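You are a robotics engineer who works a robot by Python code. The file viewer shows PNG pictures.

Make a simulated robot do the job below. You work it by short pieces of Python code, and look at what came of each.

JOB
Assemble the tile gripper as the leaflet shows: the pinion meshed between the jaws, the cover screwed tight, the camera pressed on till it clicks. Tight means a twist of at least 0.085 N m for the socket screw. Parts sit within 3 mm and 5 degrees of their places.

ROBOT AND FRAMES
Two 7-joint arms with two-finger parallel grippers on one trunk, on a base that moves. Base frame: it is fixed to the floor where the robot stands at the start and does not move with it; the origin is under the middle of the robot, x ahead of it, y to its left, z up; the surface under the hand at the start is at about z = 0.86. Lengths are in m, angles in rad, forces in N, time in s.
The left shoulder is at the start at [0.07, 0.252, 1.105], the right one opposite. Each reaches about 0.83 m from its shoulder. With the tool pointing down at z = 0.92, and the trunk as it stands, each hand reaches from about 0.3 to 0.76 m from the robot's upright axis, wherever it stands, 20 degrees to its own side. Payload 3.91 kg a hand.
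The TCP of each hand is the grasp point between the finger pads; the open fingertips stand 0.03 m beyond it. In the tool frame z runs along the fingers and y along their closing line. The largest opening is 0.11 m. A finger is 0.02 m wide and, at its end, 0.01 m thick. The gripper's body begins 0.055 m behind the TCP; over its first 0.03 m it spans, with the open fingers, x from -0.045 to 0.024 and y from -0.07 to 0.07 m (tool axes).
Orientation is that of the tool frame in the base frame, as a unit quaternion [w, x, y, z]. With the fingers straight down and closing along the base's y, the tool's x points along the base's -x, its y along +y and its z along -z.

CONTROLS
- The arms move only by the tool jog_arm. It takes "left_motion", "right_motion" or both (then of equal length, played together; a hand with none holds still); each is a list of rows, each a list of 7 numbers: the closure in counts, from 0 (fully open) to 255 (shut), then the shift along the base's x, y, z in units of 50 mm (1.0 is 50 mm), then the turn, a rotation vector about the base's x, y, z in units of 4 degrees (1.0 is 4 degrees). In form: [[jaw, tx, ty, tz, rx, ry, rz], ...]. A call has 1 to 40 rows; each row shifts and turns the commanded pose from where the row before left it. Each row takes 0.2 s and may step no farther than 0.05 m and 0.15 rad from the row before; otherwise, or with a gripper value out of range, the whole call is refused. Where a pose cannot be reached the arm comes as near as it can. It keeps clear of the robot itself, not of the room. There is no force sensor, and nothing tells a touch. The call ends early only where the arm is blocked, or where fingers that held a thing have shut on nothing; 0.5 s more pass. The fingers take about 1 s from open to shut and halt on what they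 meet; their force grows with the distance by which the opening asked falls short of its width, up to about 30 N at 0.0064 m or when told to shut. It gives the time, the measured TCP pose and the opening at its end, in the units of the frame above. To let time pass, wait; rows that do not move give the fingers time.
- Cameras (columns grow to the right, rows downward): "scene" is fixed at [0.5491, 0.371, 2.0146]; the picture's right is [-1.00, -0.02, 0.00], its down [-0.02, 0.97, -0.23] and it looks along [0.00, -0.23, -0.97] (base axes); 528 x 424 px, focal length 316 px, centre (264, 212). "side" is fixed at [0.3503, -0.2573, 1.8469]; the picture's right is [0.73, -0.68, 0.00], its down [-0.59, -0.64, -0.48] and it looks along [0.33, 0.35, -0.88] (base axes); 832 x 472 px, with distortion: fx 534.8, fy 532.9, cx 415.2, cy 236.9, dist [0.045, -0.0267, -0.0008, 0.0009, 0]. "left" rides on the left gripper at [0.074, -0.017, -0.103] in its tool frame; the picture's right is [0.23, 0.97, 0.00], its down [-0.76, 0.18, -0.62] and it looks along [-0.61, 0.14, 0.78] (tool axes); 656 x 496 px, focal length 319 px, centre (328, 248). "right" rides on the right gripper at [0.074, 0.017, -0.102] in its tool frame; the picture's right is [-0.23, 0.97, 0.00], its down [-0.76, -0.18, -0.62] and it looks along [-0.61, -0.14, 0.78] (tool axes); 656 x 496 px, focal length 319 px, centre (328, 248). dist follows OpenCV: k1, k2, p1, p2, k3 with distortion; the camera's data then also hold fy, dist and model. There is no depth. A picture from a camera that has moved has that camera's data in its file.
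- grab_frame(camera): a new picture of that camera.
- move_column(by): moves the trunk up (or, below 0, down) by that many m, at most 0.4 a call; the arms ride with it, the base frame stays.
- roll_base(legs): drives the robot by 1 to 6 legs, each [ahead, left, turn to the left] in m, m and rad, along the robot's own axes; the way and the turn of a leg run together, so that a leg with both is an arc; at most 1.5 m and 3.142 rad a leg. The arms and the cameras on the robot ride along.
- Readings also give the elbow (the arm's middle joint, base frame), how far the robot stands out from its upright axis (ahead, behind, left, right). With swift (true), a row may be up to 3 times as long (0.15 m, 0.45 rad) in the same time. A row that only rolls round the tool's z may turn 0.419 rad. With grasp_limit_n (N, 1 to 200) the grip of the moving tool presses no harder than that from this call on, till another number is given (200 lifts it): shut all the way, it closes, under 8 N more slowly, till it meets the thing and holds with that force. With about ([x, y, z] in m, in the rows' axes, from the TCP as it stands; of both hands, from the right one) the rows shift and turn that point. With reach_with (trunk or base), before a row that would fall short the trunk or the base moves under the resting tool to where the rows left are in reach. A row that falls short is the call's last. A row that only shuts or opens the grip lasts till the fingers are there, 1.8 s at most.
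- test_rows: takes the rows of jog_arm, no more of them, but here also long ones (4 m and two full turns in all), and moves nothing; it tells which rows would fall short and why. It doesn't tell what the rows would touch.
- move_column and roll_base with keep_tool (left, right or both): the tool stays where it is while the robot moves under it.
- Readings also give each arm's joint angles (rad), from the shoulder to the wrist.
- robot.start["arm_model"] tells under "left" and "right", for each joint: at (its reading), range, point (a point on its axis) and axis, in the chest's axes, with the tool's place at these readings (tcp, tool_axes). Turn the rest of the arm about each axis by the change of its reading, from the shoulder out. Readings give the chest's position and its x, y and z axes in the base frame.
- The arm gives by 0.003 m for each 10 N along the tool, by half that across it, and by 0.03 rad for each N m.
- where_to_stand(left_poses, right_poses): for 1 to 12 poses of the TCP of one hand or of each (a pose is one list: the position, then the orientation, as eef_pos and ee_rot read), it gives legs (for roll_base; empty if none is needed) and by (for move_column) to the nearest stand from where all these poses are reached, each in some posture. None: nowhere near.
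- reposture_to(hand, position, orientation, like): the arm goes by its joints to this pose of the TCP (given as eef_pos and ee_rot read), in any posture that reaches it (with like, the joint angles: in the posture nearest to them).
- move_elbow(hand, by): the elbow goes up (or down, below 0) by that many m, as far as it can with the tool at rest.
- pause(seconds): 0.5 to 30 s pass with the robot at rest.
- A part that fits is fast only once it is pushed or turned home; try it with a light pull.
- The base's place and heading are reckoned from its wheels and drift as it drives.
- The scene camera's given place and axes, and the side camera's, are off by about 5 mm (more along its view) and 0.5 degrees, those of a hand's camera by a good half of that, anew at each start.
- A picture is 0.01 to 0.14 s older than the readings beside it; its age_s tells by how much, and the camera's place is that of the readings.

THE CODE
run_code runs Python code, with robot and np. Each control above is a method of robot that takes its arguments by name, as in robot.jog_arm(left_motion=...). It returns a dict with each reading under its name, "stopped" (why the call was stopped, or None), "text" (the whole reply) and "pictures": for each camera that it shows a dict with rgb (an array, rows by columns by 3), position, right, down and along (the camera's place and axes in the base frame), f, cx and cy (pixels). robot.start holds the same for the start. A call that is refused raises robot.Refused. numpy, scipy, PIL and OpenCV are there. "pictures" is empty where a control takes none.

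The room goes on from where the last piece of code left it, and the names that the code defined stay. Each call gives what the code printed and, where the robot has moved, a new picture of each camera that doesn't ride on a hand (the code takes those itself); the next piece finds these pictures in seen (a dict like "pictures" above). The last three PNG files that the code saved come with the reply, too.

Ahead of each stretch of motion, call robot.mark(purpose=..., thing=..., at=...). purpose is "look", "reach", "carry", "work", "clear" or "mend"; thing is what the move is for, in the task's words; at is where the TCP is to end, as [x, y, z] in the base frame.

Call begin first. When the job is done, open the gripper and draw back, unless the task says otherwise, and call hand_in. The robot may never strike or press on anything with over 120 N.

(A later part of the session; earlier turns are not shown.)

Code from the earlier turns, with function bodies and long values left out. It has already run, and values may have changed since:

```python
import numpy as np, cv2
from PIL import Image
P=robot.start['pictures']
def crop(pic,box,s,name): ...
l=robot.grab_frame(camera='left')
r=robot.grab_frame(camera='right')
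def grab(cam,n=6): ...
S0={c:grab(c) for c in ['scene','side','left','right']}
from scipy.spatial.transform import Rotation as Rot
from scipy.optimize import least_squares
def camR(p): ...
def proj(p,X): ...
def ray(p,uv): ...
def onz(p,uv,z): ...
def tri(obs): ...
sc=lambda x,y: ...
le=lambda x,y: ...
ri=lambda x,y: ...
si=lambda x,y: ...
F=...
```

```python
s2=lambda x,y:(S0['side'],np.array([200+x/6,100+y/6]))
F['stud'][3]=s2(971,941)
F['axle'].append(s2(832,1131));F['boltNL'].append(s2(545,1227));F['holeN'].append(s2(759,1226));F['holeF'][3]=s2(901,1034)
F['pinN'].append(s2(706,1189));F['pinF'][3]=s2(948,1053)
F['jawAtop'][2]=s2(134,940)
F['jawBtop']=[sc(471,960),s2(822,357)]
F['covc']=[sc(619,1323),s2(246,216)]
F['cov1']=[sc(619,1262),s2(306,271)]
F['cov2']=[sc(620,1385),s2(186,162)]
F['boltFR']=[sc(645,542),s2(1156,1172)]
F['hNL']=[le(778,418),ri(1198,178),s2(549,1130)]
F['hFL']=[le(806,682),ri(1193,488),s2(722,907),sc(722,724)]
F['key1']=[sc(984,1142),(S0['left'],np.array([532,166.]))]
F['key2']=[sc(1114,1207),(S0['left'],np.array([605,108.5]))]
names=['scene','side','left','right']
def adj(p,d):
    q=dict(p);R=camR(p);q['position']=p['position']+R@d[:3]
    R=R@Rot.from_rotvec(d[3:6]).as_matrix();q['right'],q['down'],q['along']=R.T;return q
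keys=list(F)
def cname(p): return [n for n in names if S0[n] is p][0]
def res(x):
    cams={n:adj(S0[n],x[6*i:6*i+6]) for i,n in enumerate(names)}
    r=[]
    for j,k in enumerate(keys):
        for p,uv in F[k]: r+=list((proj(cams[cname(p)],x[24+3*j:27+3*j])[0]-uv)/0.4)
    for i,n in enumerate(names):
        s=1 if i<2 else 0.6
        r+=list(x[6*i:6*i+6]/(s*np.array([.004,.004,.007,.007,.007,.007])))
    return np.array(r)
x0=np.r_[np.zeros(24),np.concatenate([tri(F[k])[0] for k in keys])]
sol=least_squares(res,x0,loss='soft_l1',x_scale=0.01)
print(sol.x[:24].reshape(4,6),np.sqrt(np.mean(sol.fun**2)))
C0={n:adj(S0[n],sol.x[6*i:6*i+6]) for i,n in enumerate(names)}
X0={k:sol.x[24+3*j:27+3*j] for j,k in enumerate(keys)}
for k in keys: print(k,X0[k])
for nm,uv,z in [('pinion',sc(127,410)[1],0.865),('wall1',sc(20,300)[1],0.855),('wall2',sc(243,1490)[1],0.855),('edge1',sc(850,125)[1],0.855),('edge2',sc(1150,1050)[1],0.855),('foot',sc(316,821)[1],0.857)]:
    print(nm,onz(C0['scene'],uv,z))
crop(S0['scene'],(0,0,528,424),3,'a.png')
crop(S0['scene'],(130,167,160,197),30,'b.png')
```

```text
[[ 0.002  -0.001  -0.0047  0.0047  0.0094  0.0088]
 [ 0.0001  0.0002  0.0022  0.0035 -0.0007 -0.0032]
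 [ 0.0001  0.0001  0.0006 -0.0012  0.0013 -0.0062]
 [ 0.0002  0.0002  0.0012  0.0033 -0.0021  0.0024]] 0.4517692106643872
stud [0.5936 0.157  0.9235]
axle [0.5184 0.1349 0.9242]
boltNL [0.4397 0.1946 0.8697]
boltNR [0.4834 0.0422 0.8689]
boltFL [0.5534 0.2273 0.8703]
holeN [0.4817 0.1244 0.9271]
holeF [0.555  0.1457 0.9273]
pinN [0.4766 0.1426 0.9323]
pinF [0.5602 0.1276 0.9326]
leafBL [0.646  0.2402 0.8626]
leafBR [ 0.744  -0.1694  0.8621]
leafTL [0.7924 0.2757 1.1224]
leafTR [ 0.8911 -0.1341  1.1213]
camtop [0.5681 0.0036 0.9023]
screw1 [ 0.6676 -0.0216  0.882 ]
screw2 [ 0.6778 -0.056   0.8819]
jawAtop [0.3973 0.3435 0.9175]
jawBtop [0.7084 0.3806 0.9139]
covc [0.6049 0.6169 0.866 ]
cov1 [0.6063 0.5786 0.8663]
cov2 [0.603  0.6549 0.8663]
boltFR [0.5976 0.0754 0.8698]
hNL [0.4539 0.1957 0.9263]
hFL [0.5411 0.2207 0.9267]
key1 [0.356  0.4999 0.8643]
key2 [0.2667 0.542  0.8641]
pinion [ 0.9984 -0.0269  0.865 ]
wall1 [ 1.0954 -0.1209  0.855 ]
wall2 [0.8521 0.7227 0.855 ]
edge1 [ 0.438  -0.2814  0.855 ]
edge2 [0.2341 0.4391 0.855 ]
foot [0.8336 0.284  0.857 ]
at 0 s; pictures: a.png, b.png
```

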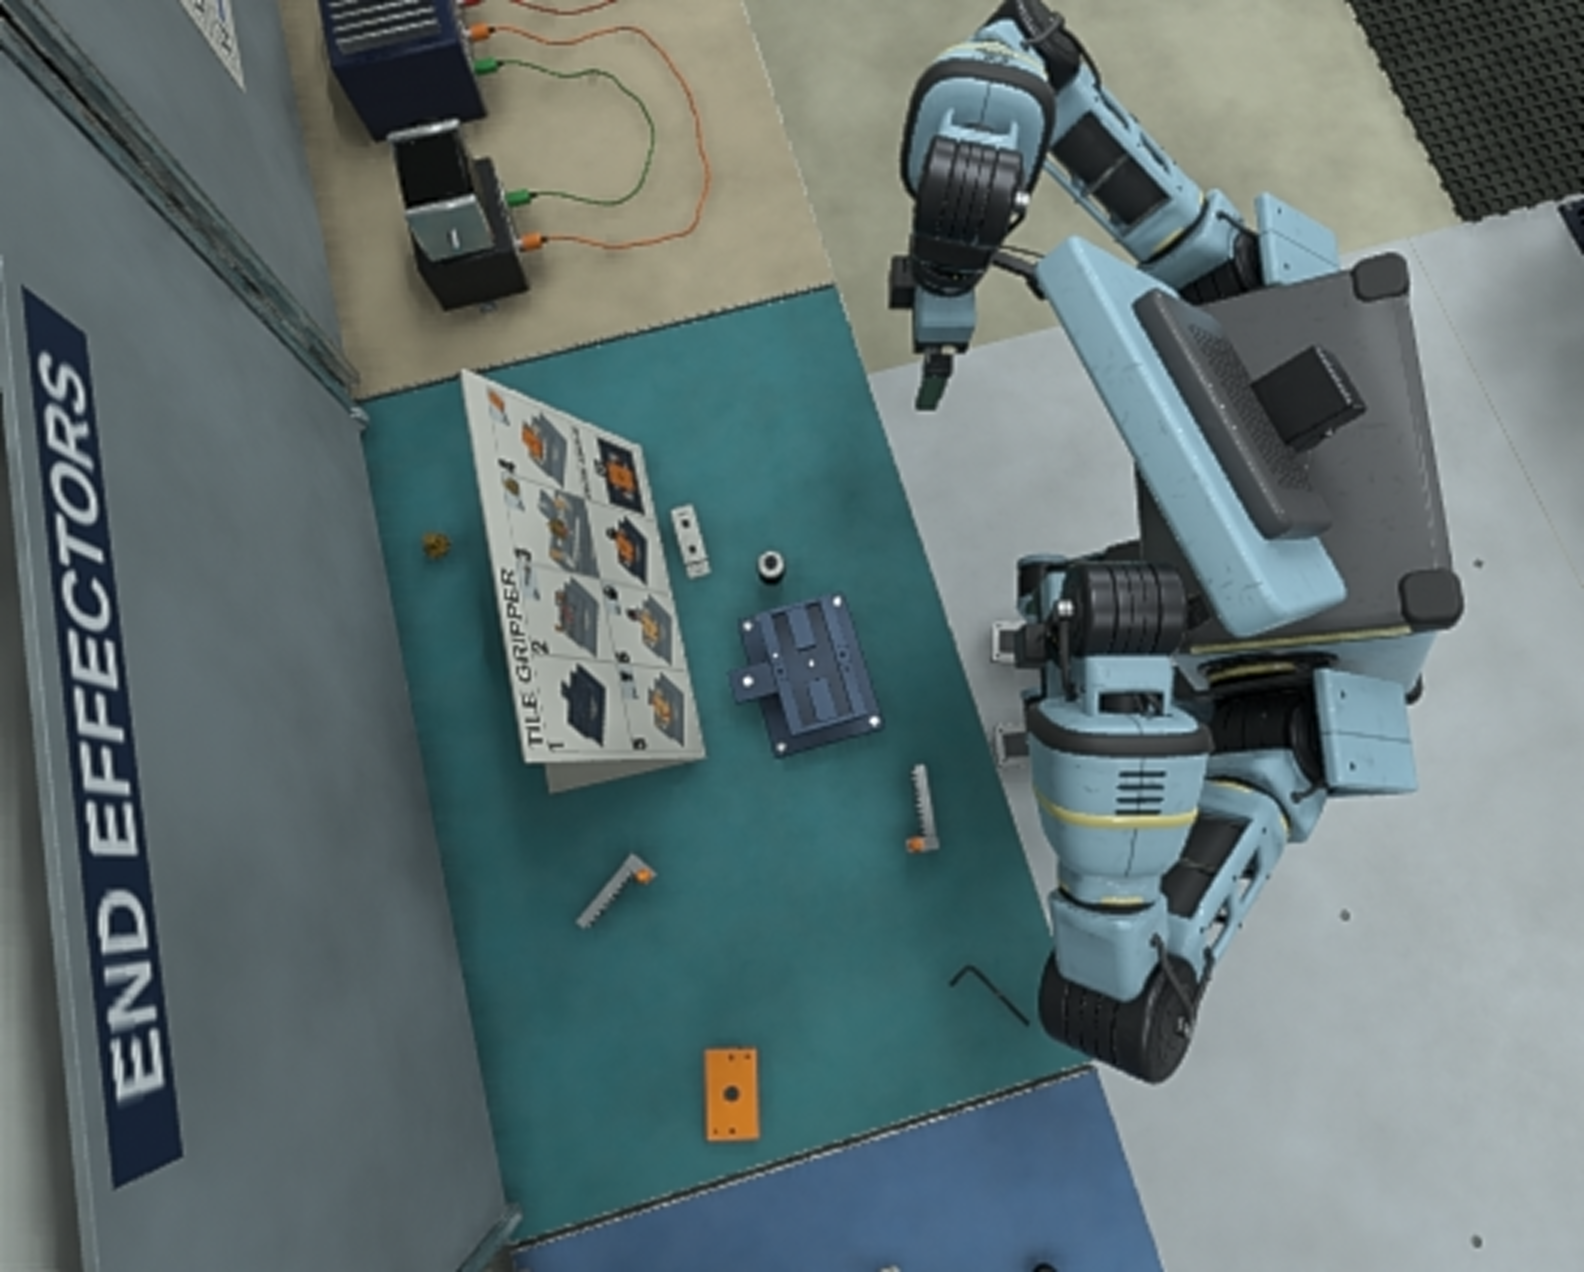

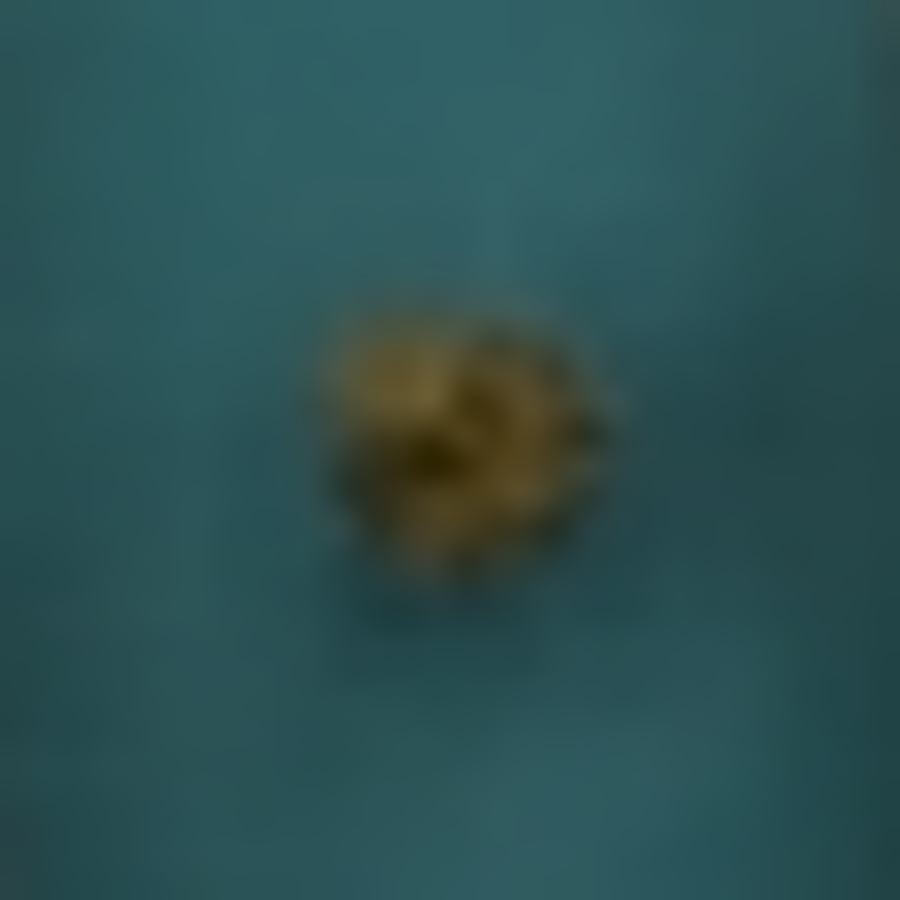

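```python
def Rdown(yaw):  # yaw deg about base z from the start orientation
    return Rot.from_euler('z',yaw,degrees=True).as_matrix()@np.diag([-1.,1,-1])
def quat(R):
    q=Rot.from_matrix(R).as_quat();return [q[3],q[0],q[1],q[2]]
def qR(q): return Rot.from_quat([q[1],q[2],q[3],q[0]]).as_matrix()
def pose(p,R): return [float(a) for a in list(p)+quat(R)]
for h in ['left','right']:
    r=robot.where_to_stand(**{h+'_poses':[pose([0.996,-0.025,0.905],Rdown(16))]})
    print(h,r['text'])
    r=robot.where_to_stand(**{h+'_poses':[pose([0.996,-0.025,0.905],Rdown(16)),pose([0.996,-0.025,1.17],Rdown(16))]})
    print(h,r['text'])
print(robot.where_to_stand(left_poses=[pose([0.605,0.617,0.893],Rdown(90)),pose([0.76,0.40,0.893],Rdown(45))])['text'])
for uv in [(160,50),(437,35)]: print(onz(C0['left'],uv,0.0))
print(onz(C0['right'],(270,77),0.0),onz(C0['right'],(90,200),0.0))
print('corner',onz(C0['right'],(153,170),0.861),onz(C0['scene'],(1092/3,1068/3),0.861))
crop(S0['left'],(0,0,656,200),2.4,'a.png')
crop(S0['right'],(0,0,450,330),3,'b.png')
crop(S0['side'],(0,0,832,472),2,'c.png')
```

```text
left legs: [[0.225, -0.15, 0.0], [0.0, 0.0, -0.524]]
by: 0.0
left legs: [[0.225, -0.225, 0.0], [0.0, 0.0, -1.047]]
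by: 0.1
right legs: [[0.225, -0.15, 0.0], [0.0, 0.0, 1.047]]
by: 0.0
right legs: [[0.225, -0.075, 0.0], [0.0, 0.0, 1.047]]
by: 0.1
legs: [[0.225, 0.0, 0.0]]
by: 0.0
[ 0.5202 -0.3583  0.    ]
[0.2583 0.5557 0.    ]
[ 0.5218 -0.3701  0.    ] [ 0.8196 -1.3765  0.    ]
corner [ 0.4852 -0.4173  0.861 ] [0.1965 0.5884 0.861 ]
at 0 s; pictures: scene, side, a.png, b.png, c.png
```

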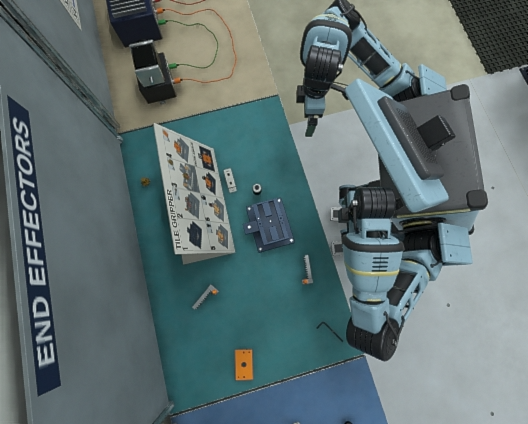

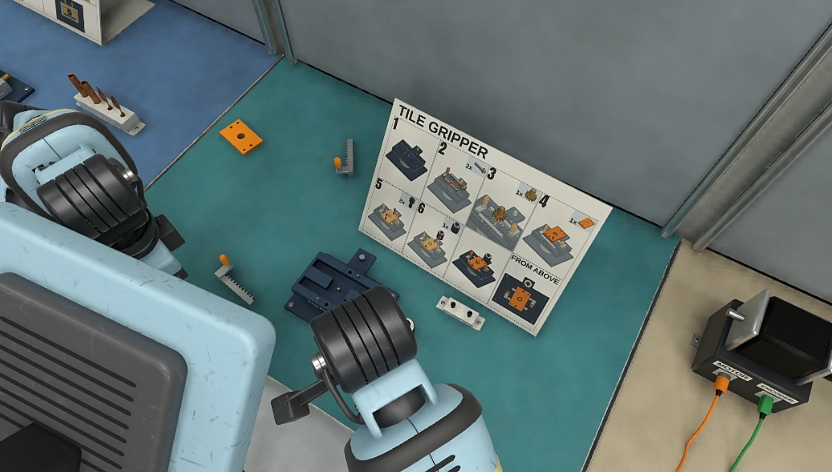

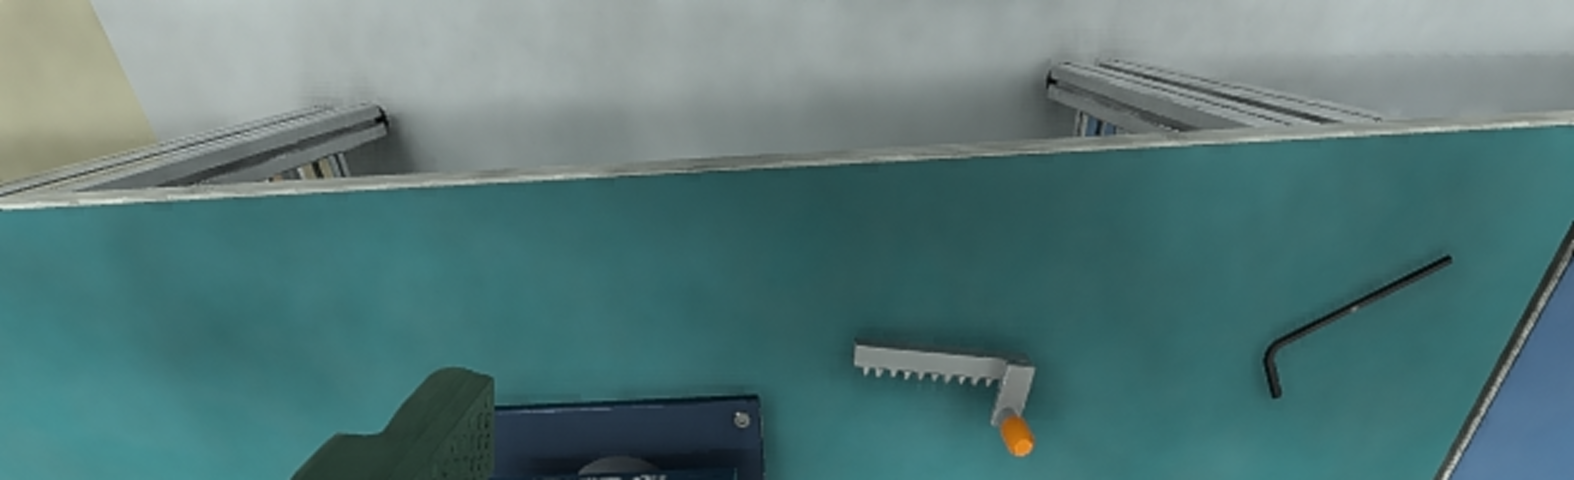

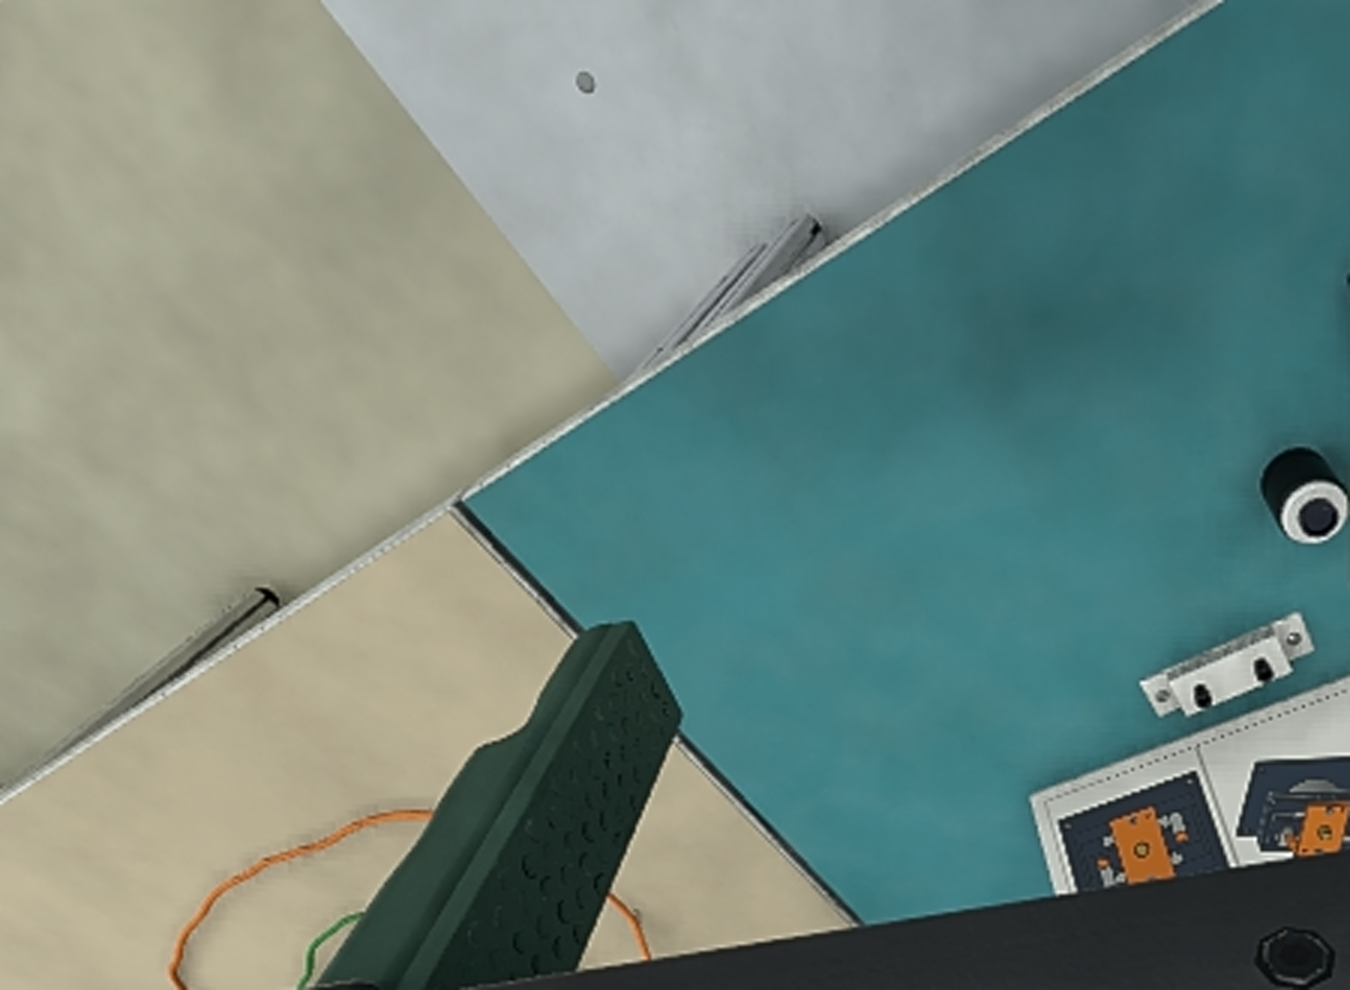

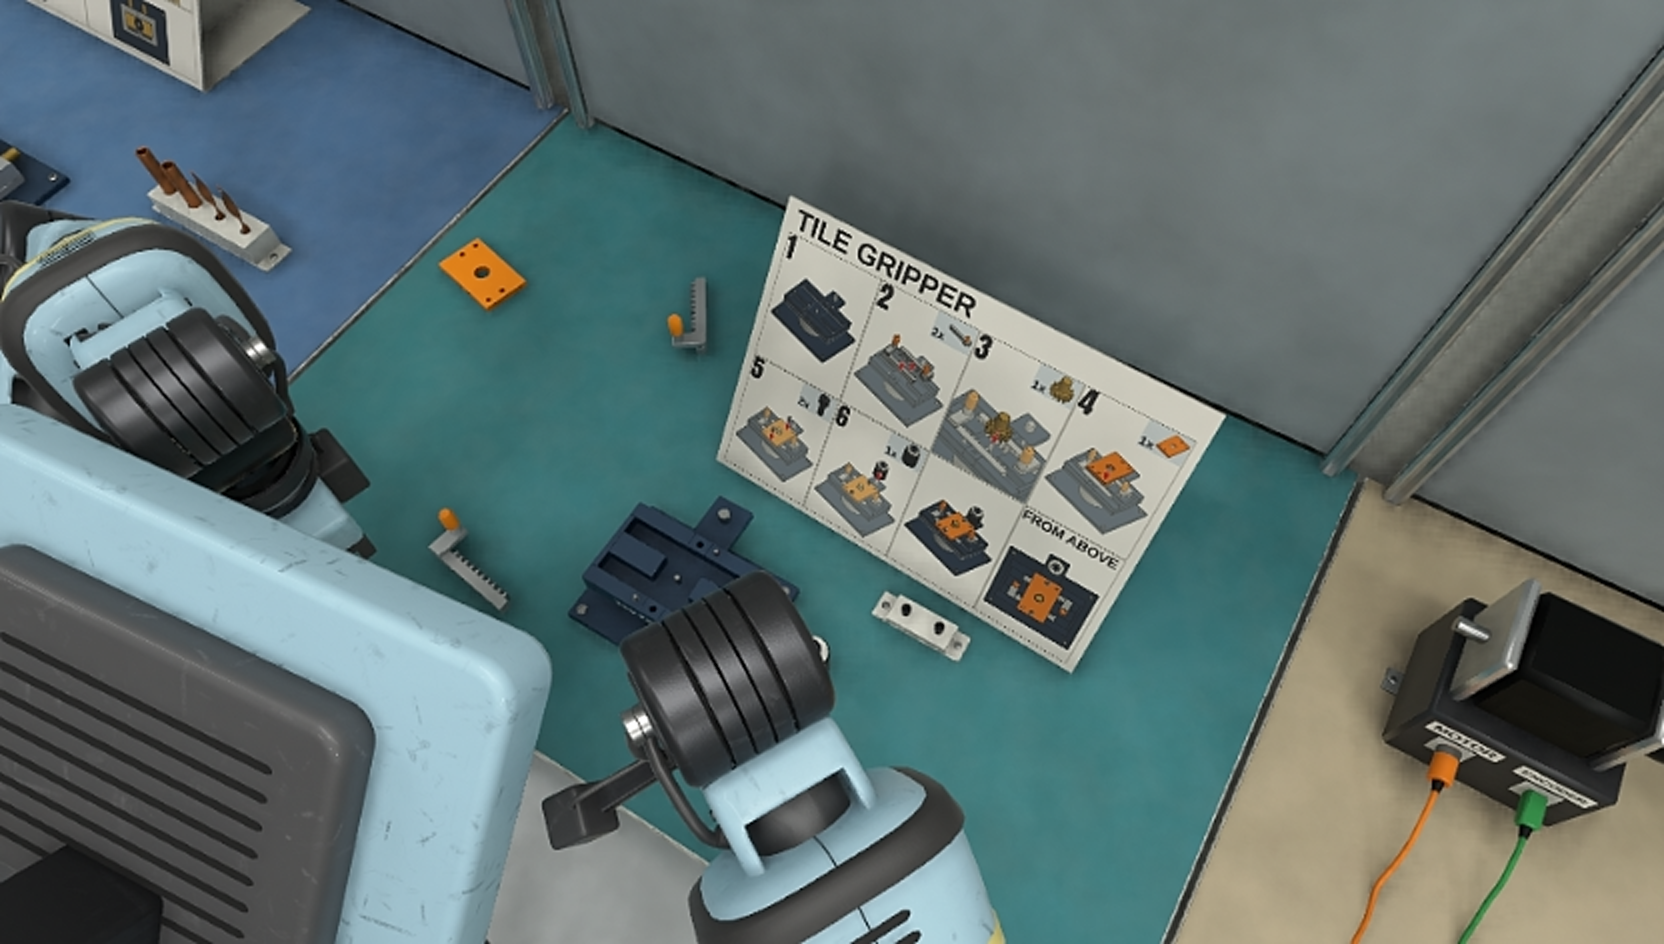

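```python
AM=robot.start['arm_model']
def chest(st):
    return np.array(st['chest position']),np.array(st['chest axes']).T
def rodr(a,t):
    K=np.array([[0,-a[2],a[1]],[a[2],0,-a[0]],[-a[1],a[0],0]]);return np.eye(3)+np.sin(t)*K+(1-np.cos(t))*K@K
AMn={h:{k:np.array(v,float) for k,v in AM[h].items()} for h in AM}
for h in AMn: AMn[h]['axis']/=np.linalg.norm(AMn[h]['axis'],axis=1)[:,None]
def fk(h,q,ch):
    m=AMn[h];t,R=ch[0].copy(),ch[1].copy();pts=[];axs=[]
    for i in range(7):
        p=m['point'][i];a=m['axis'][i]
        pts.append(R@p+t);axs.append(R@a)
        Ri=rodr(a,q[i]-m['at'][i]);t=R@(p-Ri@p)+t;R=R@Ri
    return R@m['tcp']+t,R@m['tool_axes'].T,np.array(pts),np.array(axs)
ST=robot.start
for h in ['left','right']:
    p,R,pts,axs=fk(h,ST[h+'_joint angles'],chest(ST));print(p,ST[h+'_eef_pos']);print(R);print(pts)
def show(pic,box,s,name,pts=(),lines=(),col=(255,0,0),gain=1,gam=1,r=3):
    x0,y0,x1,y1=[int(b) for b in box]
    H,W=pic['rgb'].shape[:2];x0=max(x0,0);y0=max(y0,0);x1=min(x1,W);y1=min(y1,H)
    src=pic.get('rgbf',pic['rgb']).astype(np.float32)
    c=cv2.resize(np.ascontiguousarray(src[y0:y1,x0:x1]),None,fx=s,fy=s,interpolation=cv2.INTER_CUBIC)
    c=(255*((c*gain/255).clip(0,1))**gam).astype(np.uint8)
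    T=lambda X:(((proj(pic,X)-[x0,y0])*s-0.5)*16).round().astype(np.int32)
    for X in pts: cv2.circle(c,tuple(int(a) for a in T(X)[0]),r*16,col,1,cv2.LINE_AA,4)
    for L in lines: cv2.polylines(c,[T(L)],False,col,1,cv2.LINE_AA,4)
    if name: Image.fromarray(c).save(name)
    return c
L=[];Pp=[]
for h in ['left','right']:
    p,R,pts,axs=fk(h,ST[h+'_joint angles'],chest(ST));L.append(np.r_[pts,[p]]);Pp+=list(pts)+[S0[h]['position']]
Pp+=[chest(ST)[0],[0,0,0],[0,0,.3]]
L.append([[.3,.3,.2],[-.3,.3,.2],[-.3,-.3,.2],[.3,-.3,.2],[.3,.3,.2]])
show(C0['scene'],(280,0,528,380),4,'a.png',Pp,L)
show(C0['side'],(0,80,520,472),3,'b.png',Pp[:16],L[:2])
```

```text
[0.3112 0.1921 1.1903] [0.3117, 0.1923, 1.1902]
[[-1.     -0.001  -0.0015]
 [-0.001   1.      0.0016]
 [ 0.0015  0.0015 -1.    ]]
[[0.0702 0.182  1.1052]
 [0.0702 0.252  1.1052]
 [0.1316 0.3224 1.1405]
 [0.2862 0.4668 1.2426]
 [0.309  0.3845 1.2996]
 [0.3115 0.1918 1.3803]
 [0.3115 0.1919 1.3253]]
[ 0.4147 -0.1212  1.2236] [0.4153, -0.1215, 1.2235]
[[-1.      0.0009  0.0008]
 [ 0.0009  1.     -0.0004]
 [-0.0008 -0.0004 -1.    ]]
[[ 0.0702 -0.182   1.1052]
 [ 0.0702 -0.252   1.1052]
 [ 0.1465 -0.2983  1.15  ]
 [ 0.3319 -0.3807  1.2683]
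 [ 0.3743 -0.3058  1.3246]
 [ 0.4146 -0.1212  1.4136]
 [ 0.4146 -0.1212  1.3586]]
at 0 s; pictures: a.png, b.png
```

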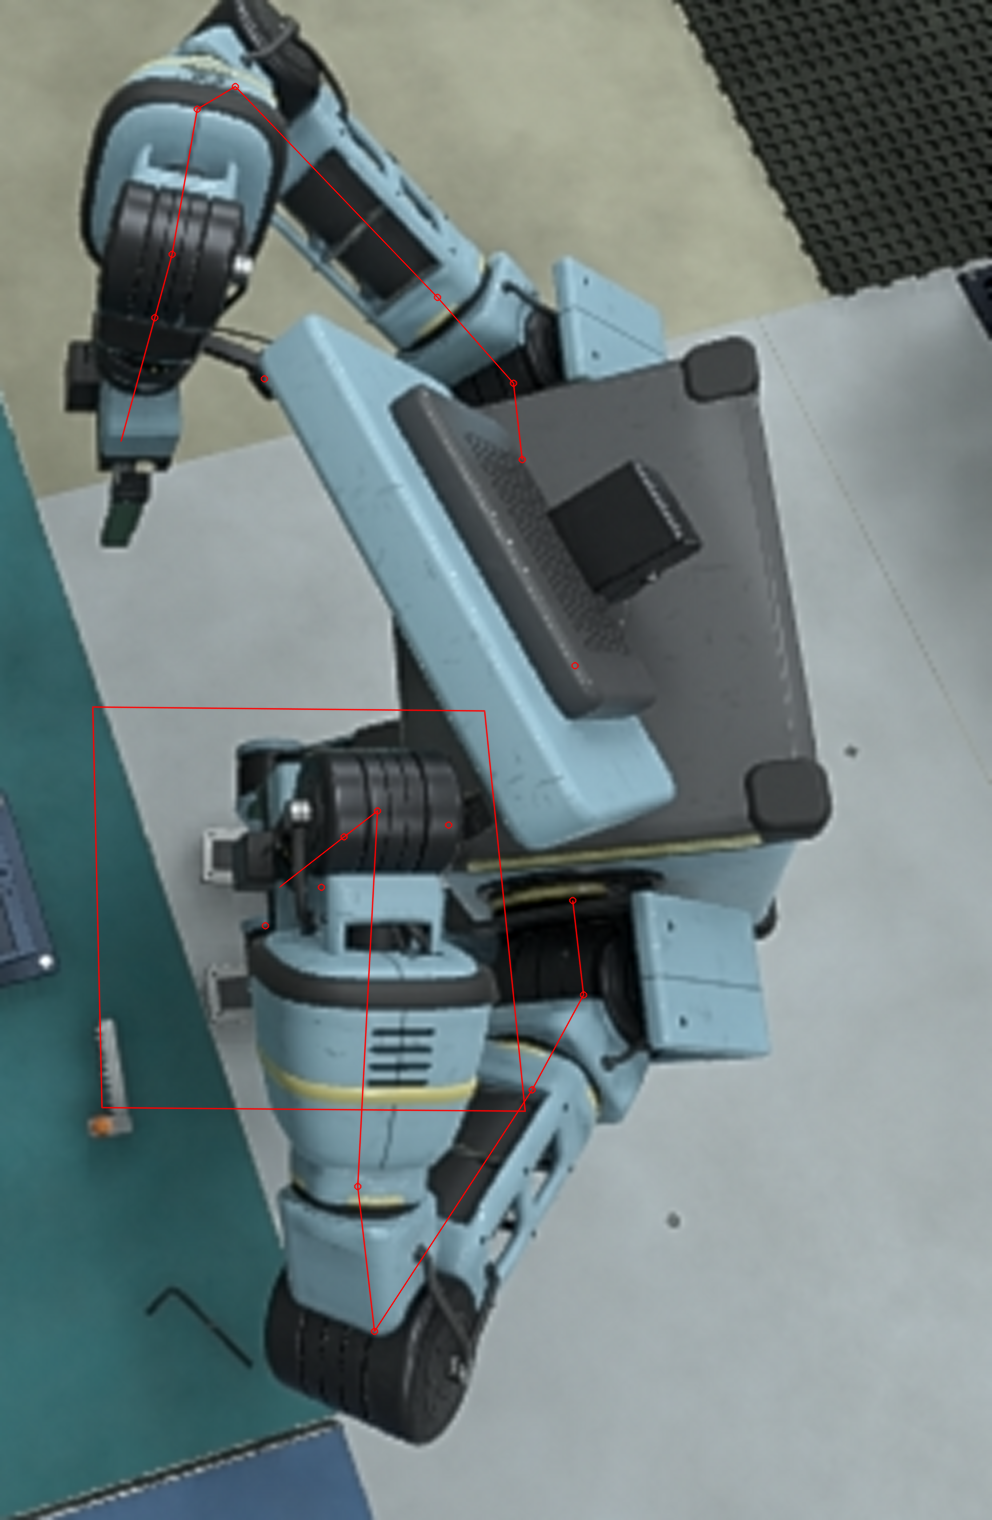

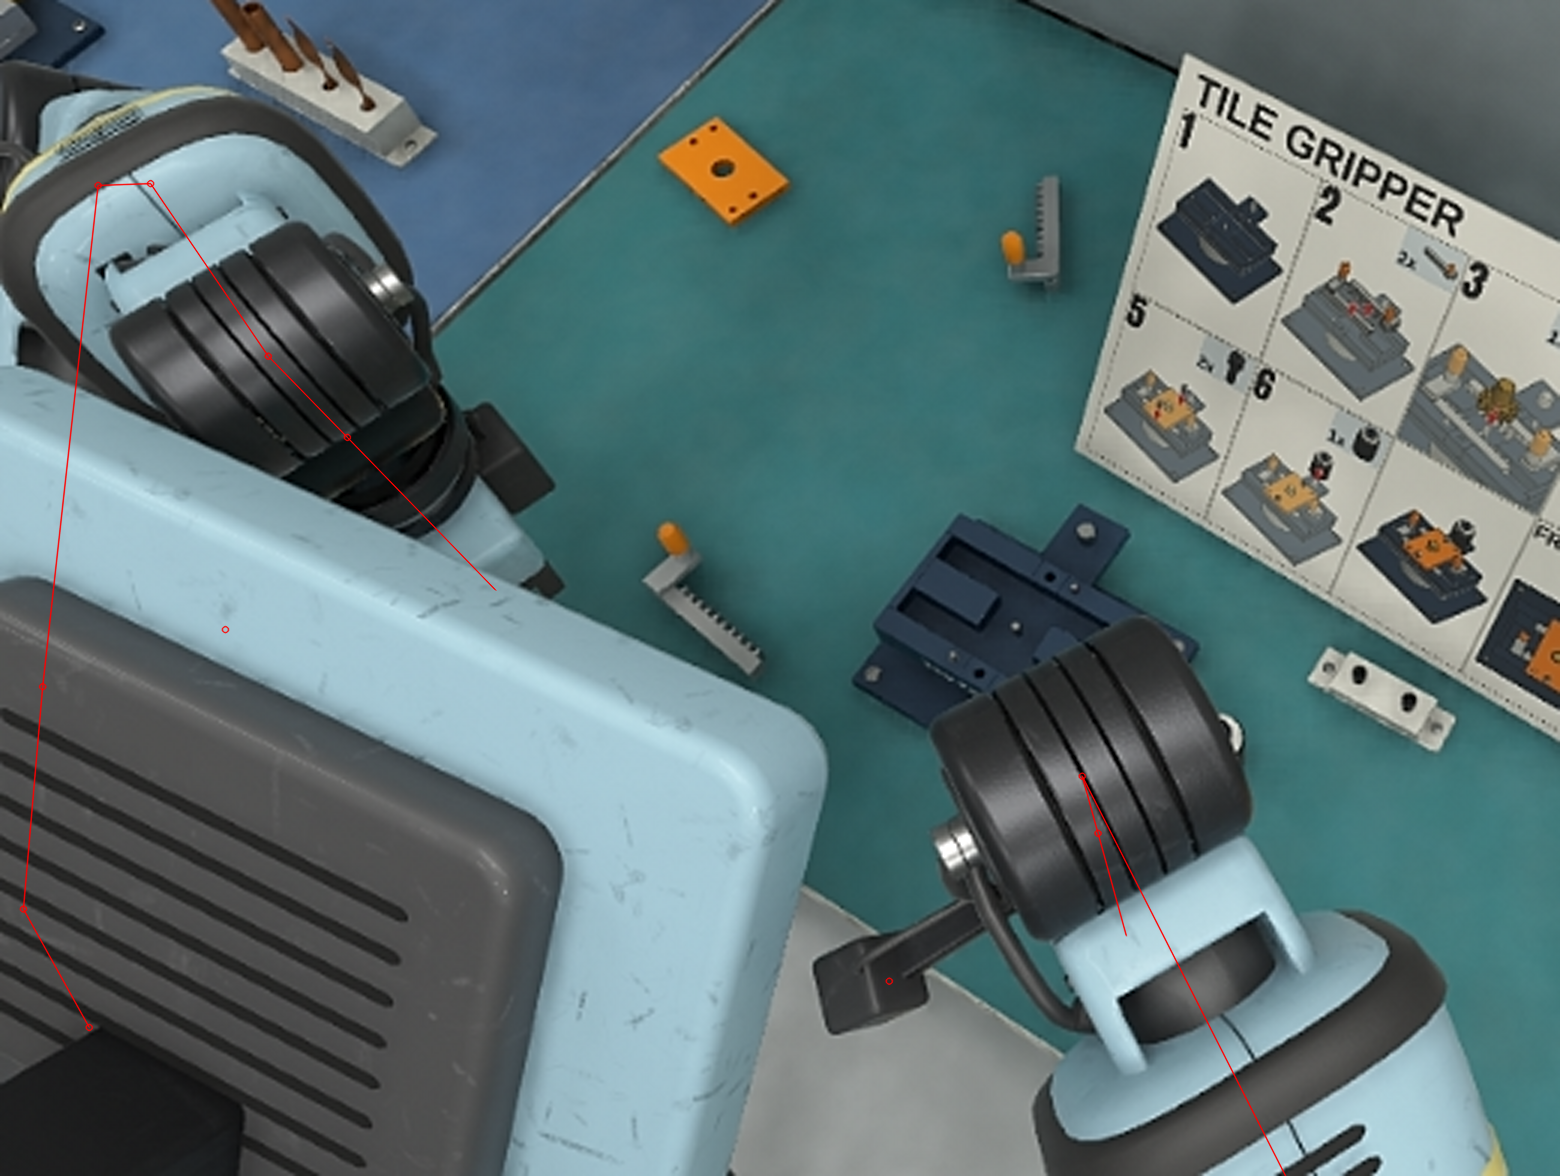

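```python
def grab(cam,n=6):
    ims=[];p=None
    for i in range(n):
        p=robot.grab_frame(camera=cam)['pictures'][cam]
        ims.append(p['rgb'].astype(np.float32))
    p=dict(p);p['rgbf']=np.mean(ims,0);p['rgb']=p['rgbf'].round().clip(0,255).astype(np.uint8)
    return p
def rect(pic,O,ex,ey,xr,yr,res,gain=1,gam=1):
    xs=np.arange(xr[0],xr[1],res)+res/2;ys=np.arange(yr[1],yr[0],-res)-res/2
    G=np.array(O)+xs[None,:,None]*np.array(ex)+ys[:,None,None]*np.array(ey)
    uv=proj(pic,G.reshape(-1,3)).reshape(len(ys),len(xs),2).astype(np.float32)-0.5
    c=cv2.remap(pic.get('rgbf',pic['rgb']).astype(np.float32),uv[...,0],uv[...,1],cv2.INTER_CUBIC)
    return (255*((c*gain/255).clip(0,1))**gam).astype(np.uint8)
def grid(im,xr,yr,res,step=0.01,col=(255,255,0)):
    im=im.copy();o=im.copy()
    for x in np.arange(np.ceil(xr[0]/step-1e-6),np.floor(xr[1]/step+1e-6)+1)*step:
        X=int(round((x-xr[0])/res));cv2.line(o,(X,0),(X,im.shape[0]),col,1)
    for y in np.arange(np.ceil(yr[0]/step-1e-6),np.floor(yr[1]/step+1e-6)+1)*step:
        Y=int(round((yr[1]-y)/res));cv2.line(o,(0,Y),(im.shape[1],Y),col,1)
    im=cv2.addWeighted(im,.72,o,.28,0)
    for x in np.arange(np.ceil(xr[0]/step-1e-6),np.floor(xr[1]/step+1e-6)+1)*step:
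        cv2.putText(im,'%g'%round(x*1000,1),(int(round((x-xr[0])/res))+2,12),0,.42,col,1)
    for y in np.arange(np.ceil(yr[0]/step-1e-6),np.floor(yr[1]/step+1e-6)+1)*step:
        cv2.putText(im,'%g'%round(y*1000,1),(2,int(round((yr[1]-y)/res))-2),0,.42,col,1)
    return im
def save(im,n): Image.fromarray(im).save(n)
unit=lambda a:np.array(a,float)/np.linalg.norm(a)
ex=unit(X0['leafBR']-X0['leafBL']);ey=unit(X0['leafTL']-X0['leafBL'])
ims=[rect(C0[c],X0['leafBR'],ex,ey,(-.115,0),(0,.115),.00016) for c in ['side','right']]
save(np.hstack(ims),'a.png')
save(rect(C0['side'],X0['leafBR'],ex,ey,(-.425,0),(0,.305),.00027),'b.png')
th=np.radians(16.1);U=np.array([np.cos(th),np.sin(th),0]);V=np.array([-np.sin(th),np.cos(th),0]);Z=np.array([0,0,1.])
Hc=np.array([0.5184,0.135,0.927])
ims=[grid(rect(C0[c],Hc,-V,U,(-.095,.095),(-.07,.1),.00025,gain=2),(-.095,.095),(-.07,.1),.00025) for c in ['left','right']]
save(np.hstack(ims),'c.png')
```

```text
at 0 s; pictures: a.png, b.png, c.png
```

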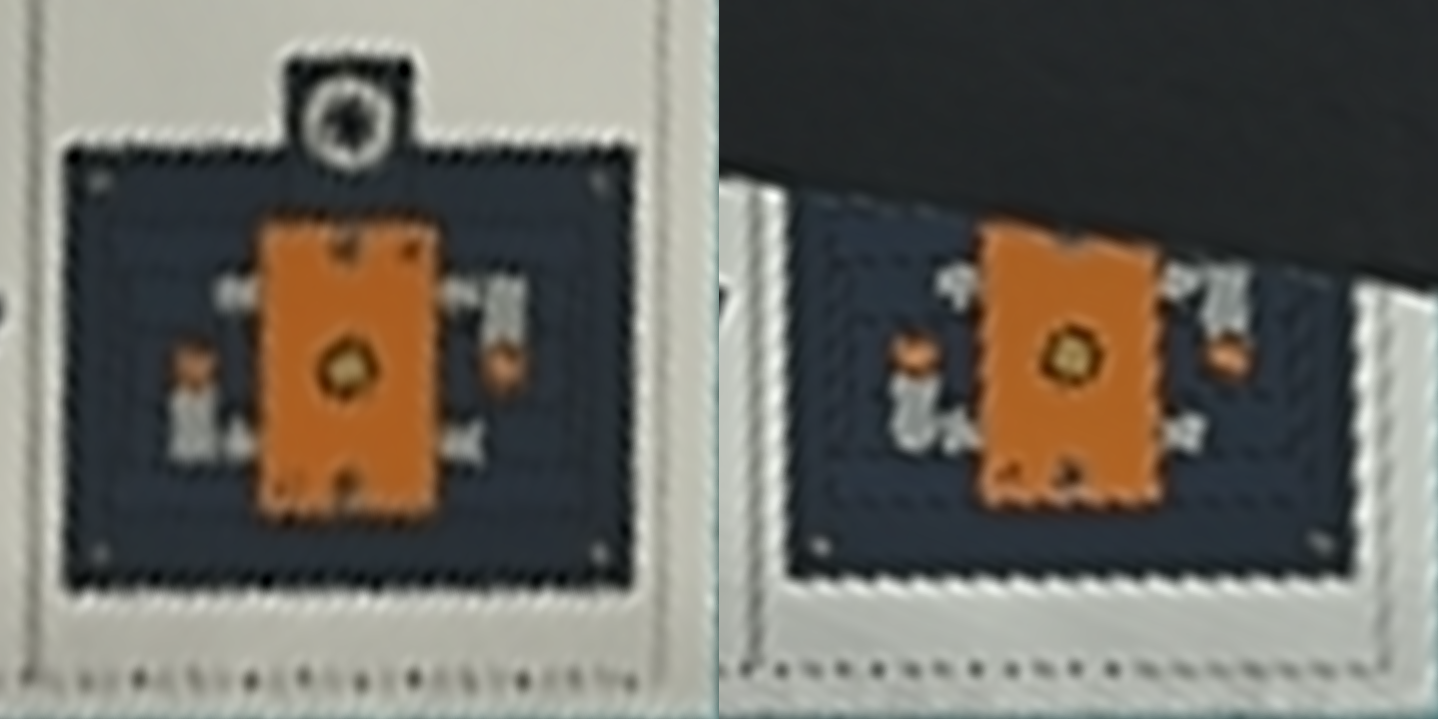

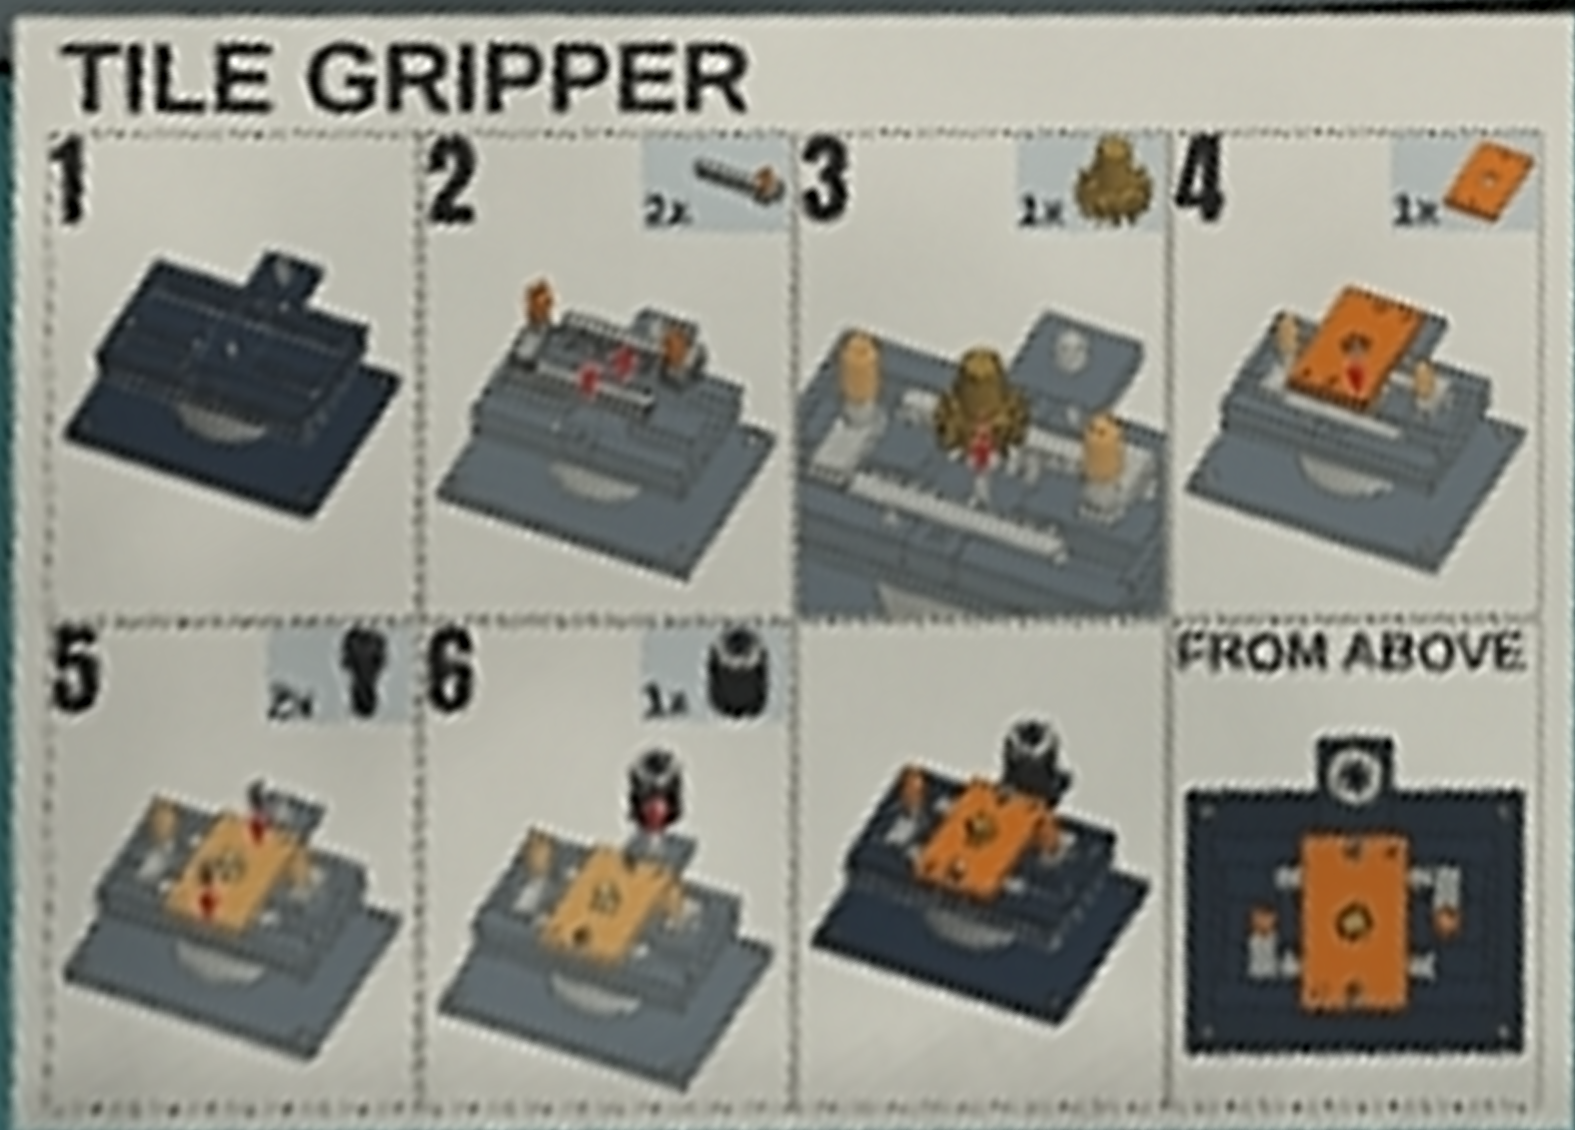

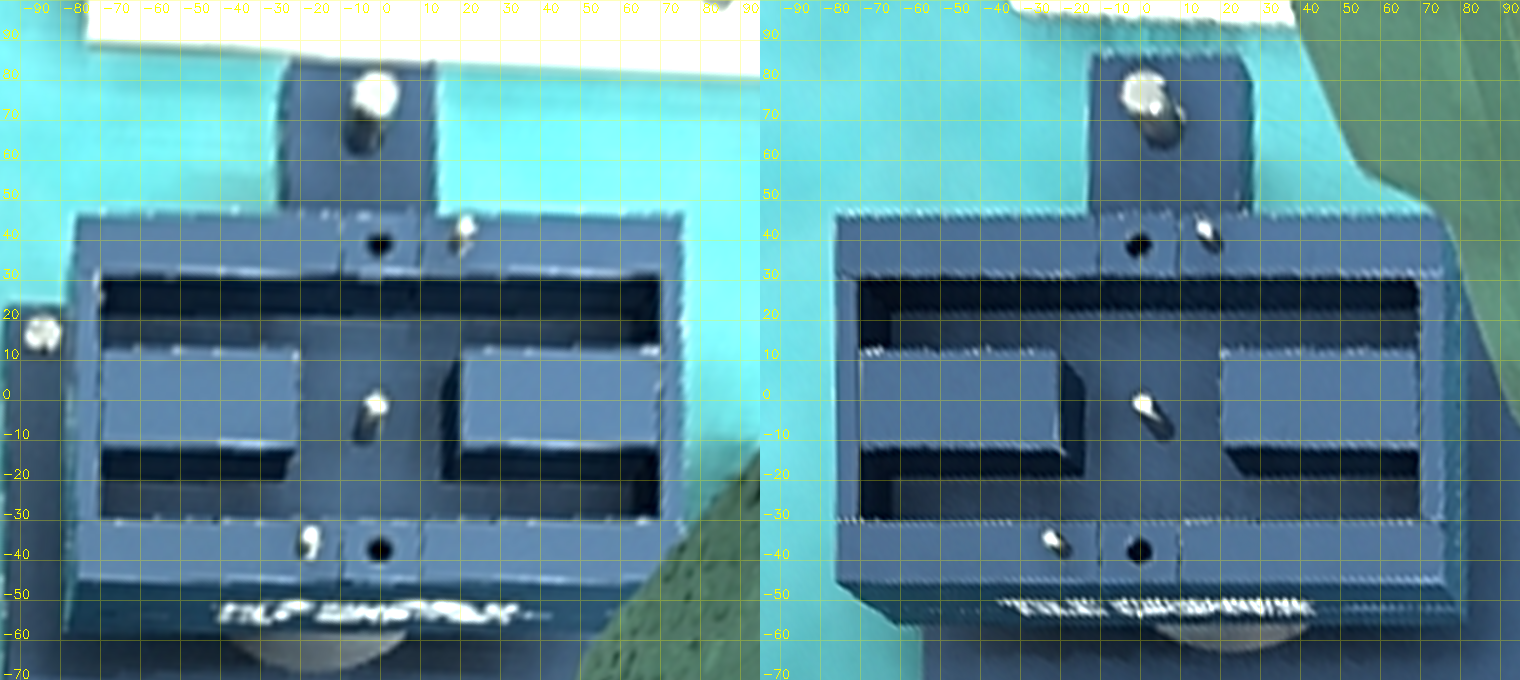

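```python
S0['left'].update({k:v for k,v in grab('left',24).items() if k.startswith('rgb')});C0['left']['rgbf']=S0['left']['rgbf']
def toolcam(p,st,h):
    R=qR(st[h+'_ee_rot']);t=np.array(st[h+'_eef_pos'])
    return R.T@(p['position']-t),R.T@camR(p)
for h in ['left','right']: print(toolcam(S0[h],ST,h))
ims=[]
for h,boxes in [('left',[(130,130,230,250),(410,190,510,310)]),('right',[(150,190,250,310),(430,130,530,250)])]:
    R=qR(ST[h+'_ee_rot']);t=np.array(ST[h+'_eef_pos']);L=[]
    for s in [-1,1]:
        L.append(np.array([[.01,s*.055,-.03],[.01,s*.055,.03],[-.01,s*.055,.03],[-.01,s*.055,-.03]])@R.T+t)
        L.append(np.array([[.01,s*.055,.03],[.01,s*.065,.03],[.01,s*.065,0]])@R.T+t)
    ims.append(np.hstack([show(S0[h],b,7,None,lines=L,gain=1.6) for b in boxes]))
save(ims[0],'a.png');save(ims[1],'b.png')
xr=(-.07,.07);yr=(-.05,.05)
ims=[grid(rect(C0[c],[.39,.30,.874],[0,-1,0],[1,0,0],xr,yr,.0002),xr,yr,.0002) for c in ['left','side']]
ims2=[grid(rect(C0[c],[.75,.40,.874],[0,-1,0],[1,0,0],xr,(-.07,.07),.0002),xr,(-.07,.07),.0002) for c in ['scene','side']]
save(np.vstack([np.hstack(ims),np.hstack(ims2)]),'c.png')
```

```text
(array([ 0.075 , -0.0171, -0.1013]), array([[ 0.2257, -0.763 , -0.6057],
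       [ 0.9742,  0.1763,  0.1409],
       [-0.0007, -0.6219,  0.7831]]))
(array([ 0.0746,  0.0178, -0.1012]), array([[-0.2272, -0.7623, -0.606 ],
       [ 0.9738, -0.178 , -0.1412],
       [-0.0003, -0.6222,  0.7828]]))
at 0 s; pictures: a.png, b.png, c.png
```

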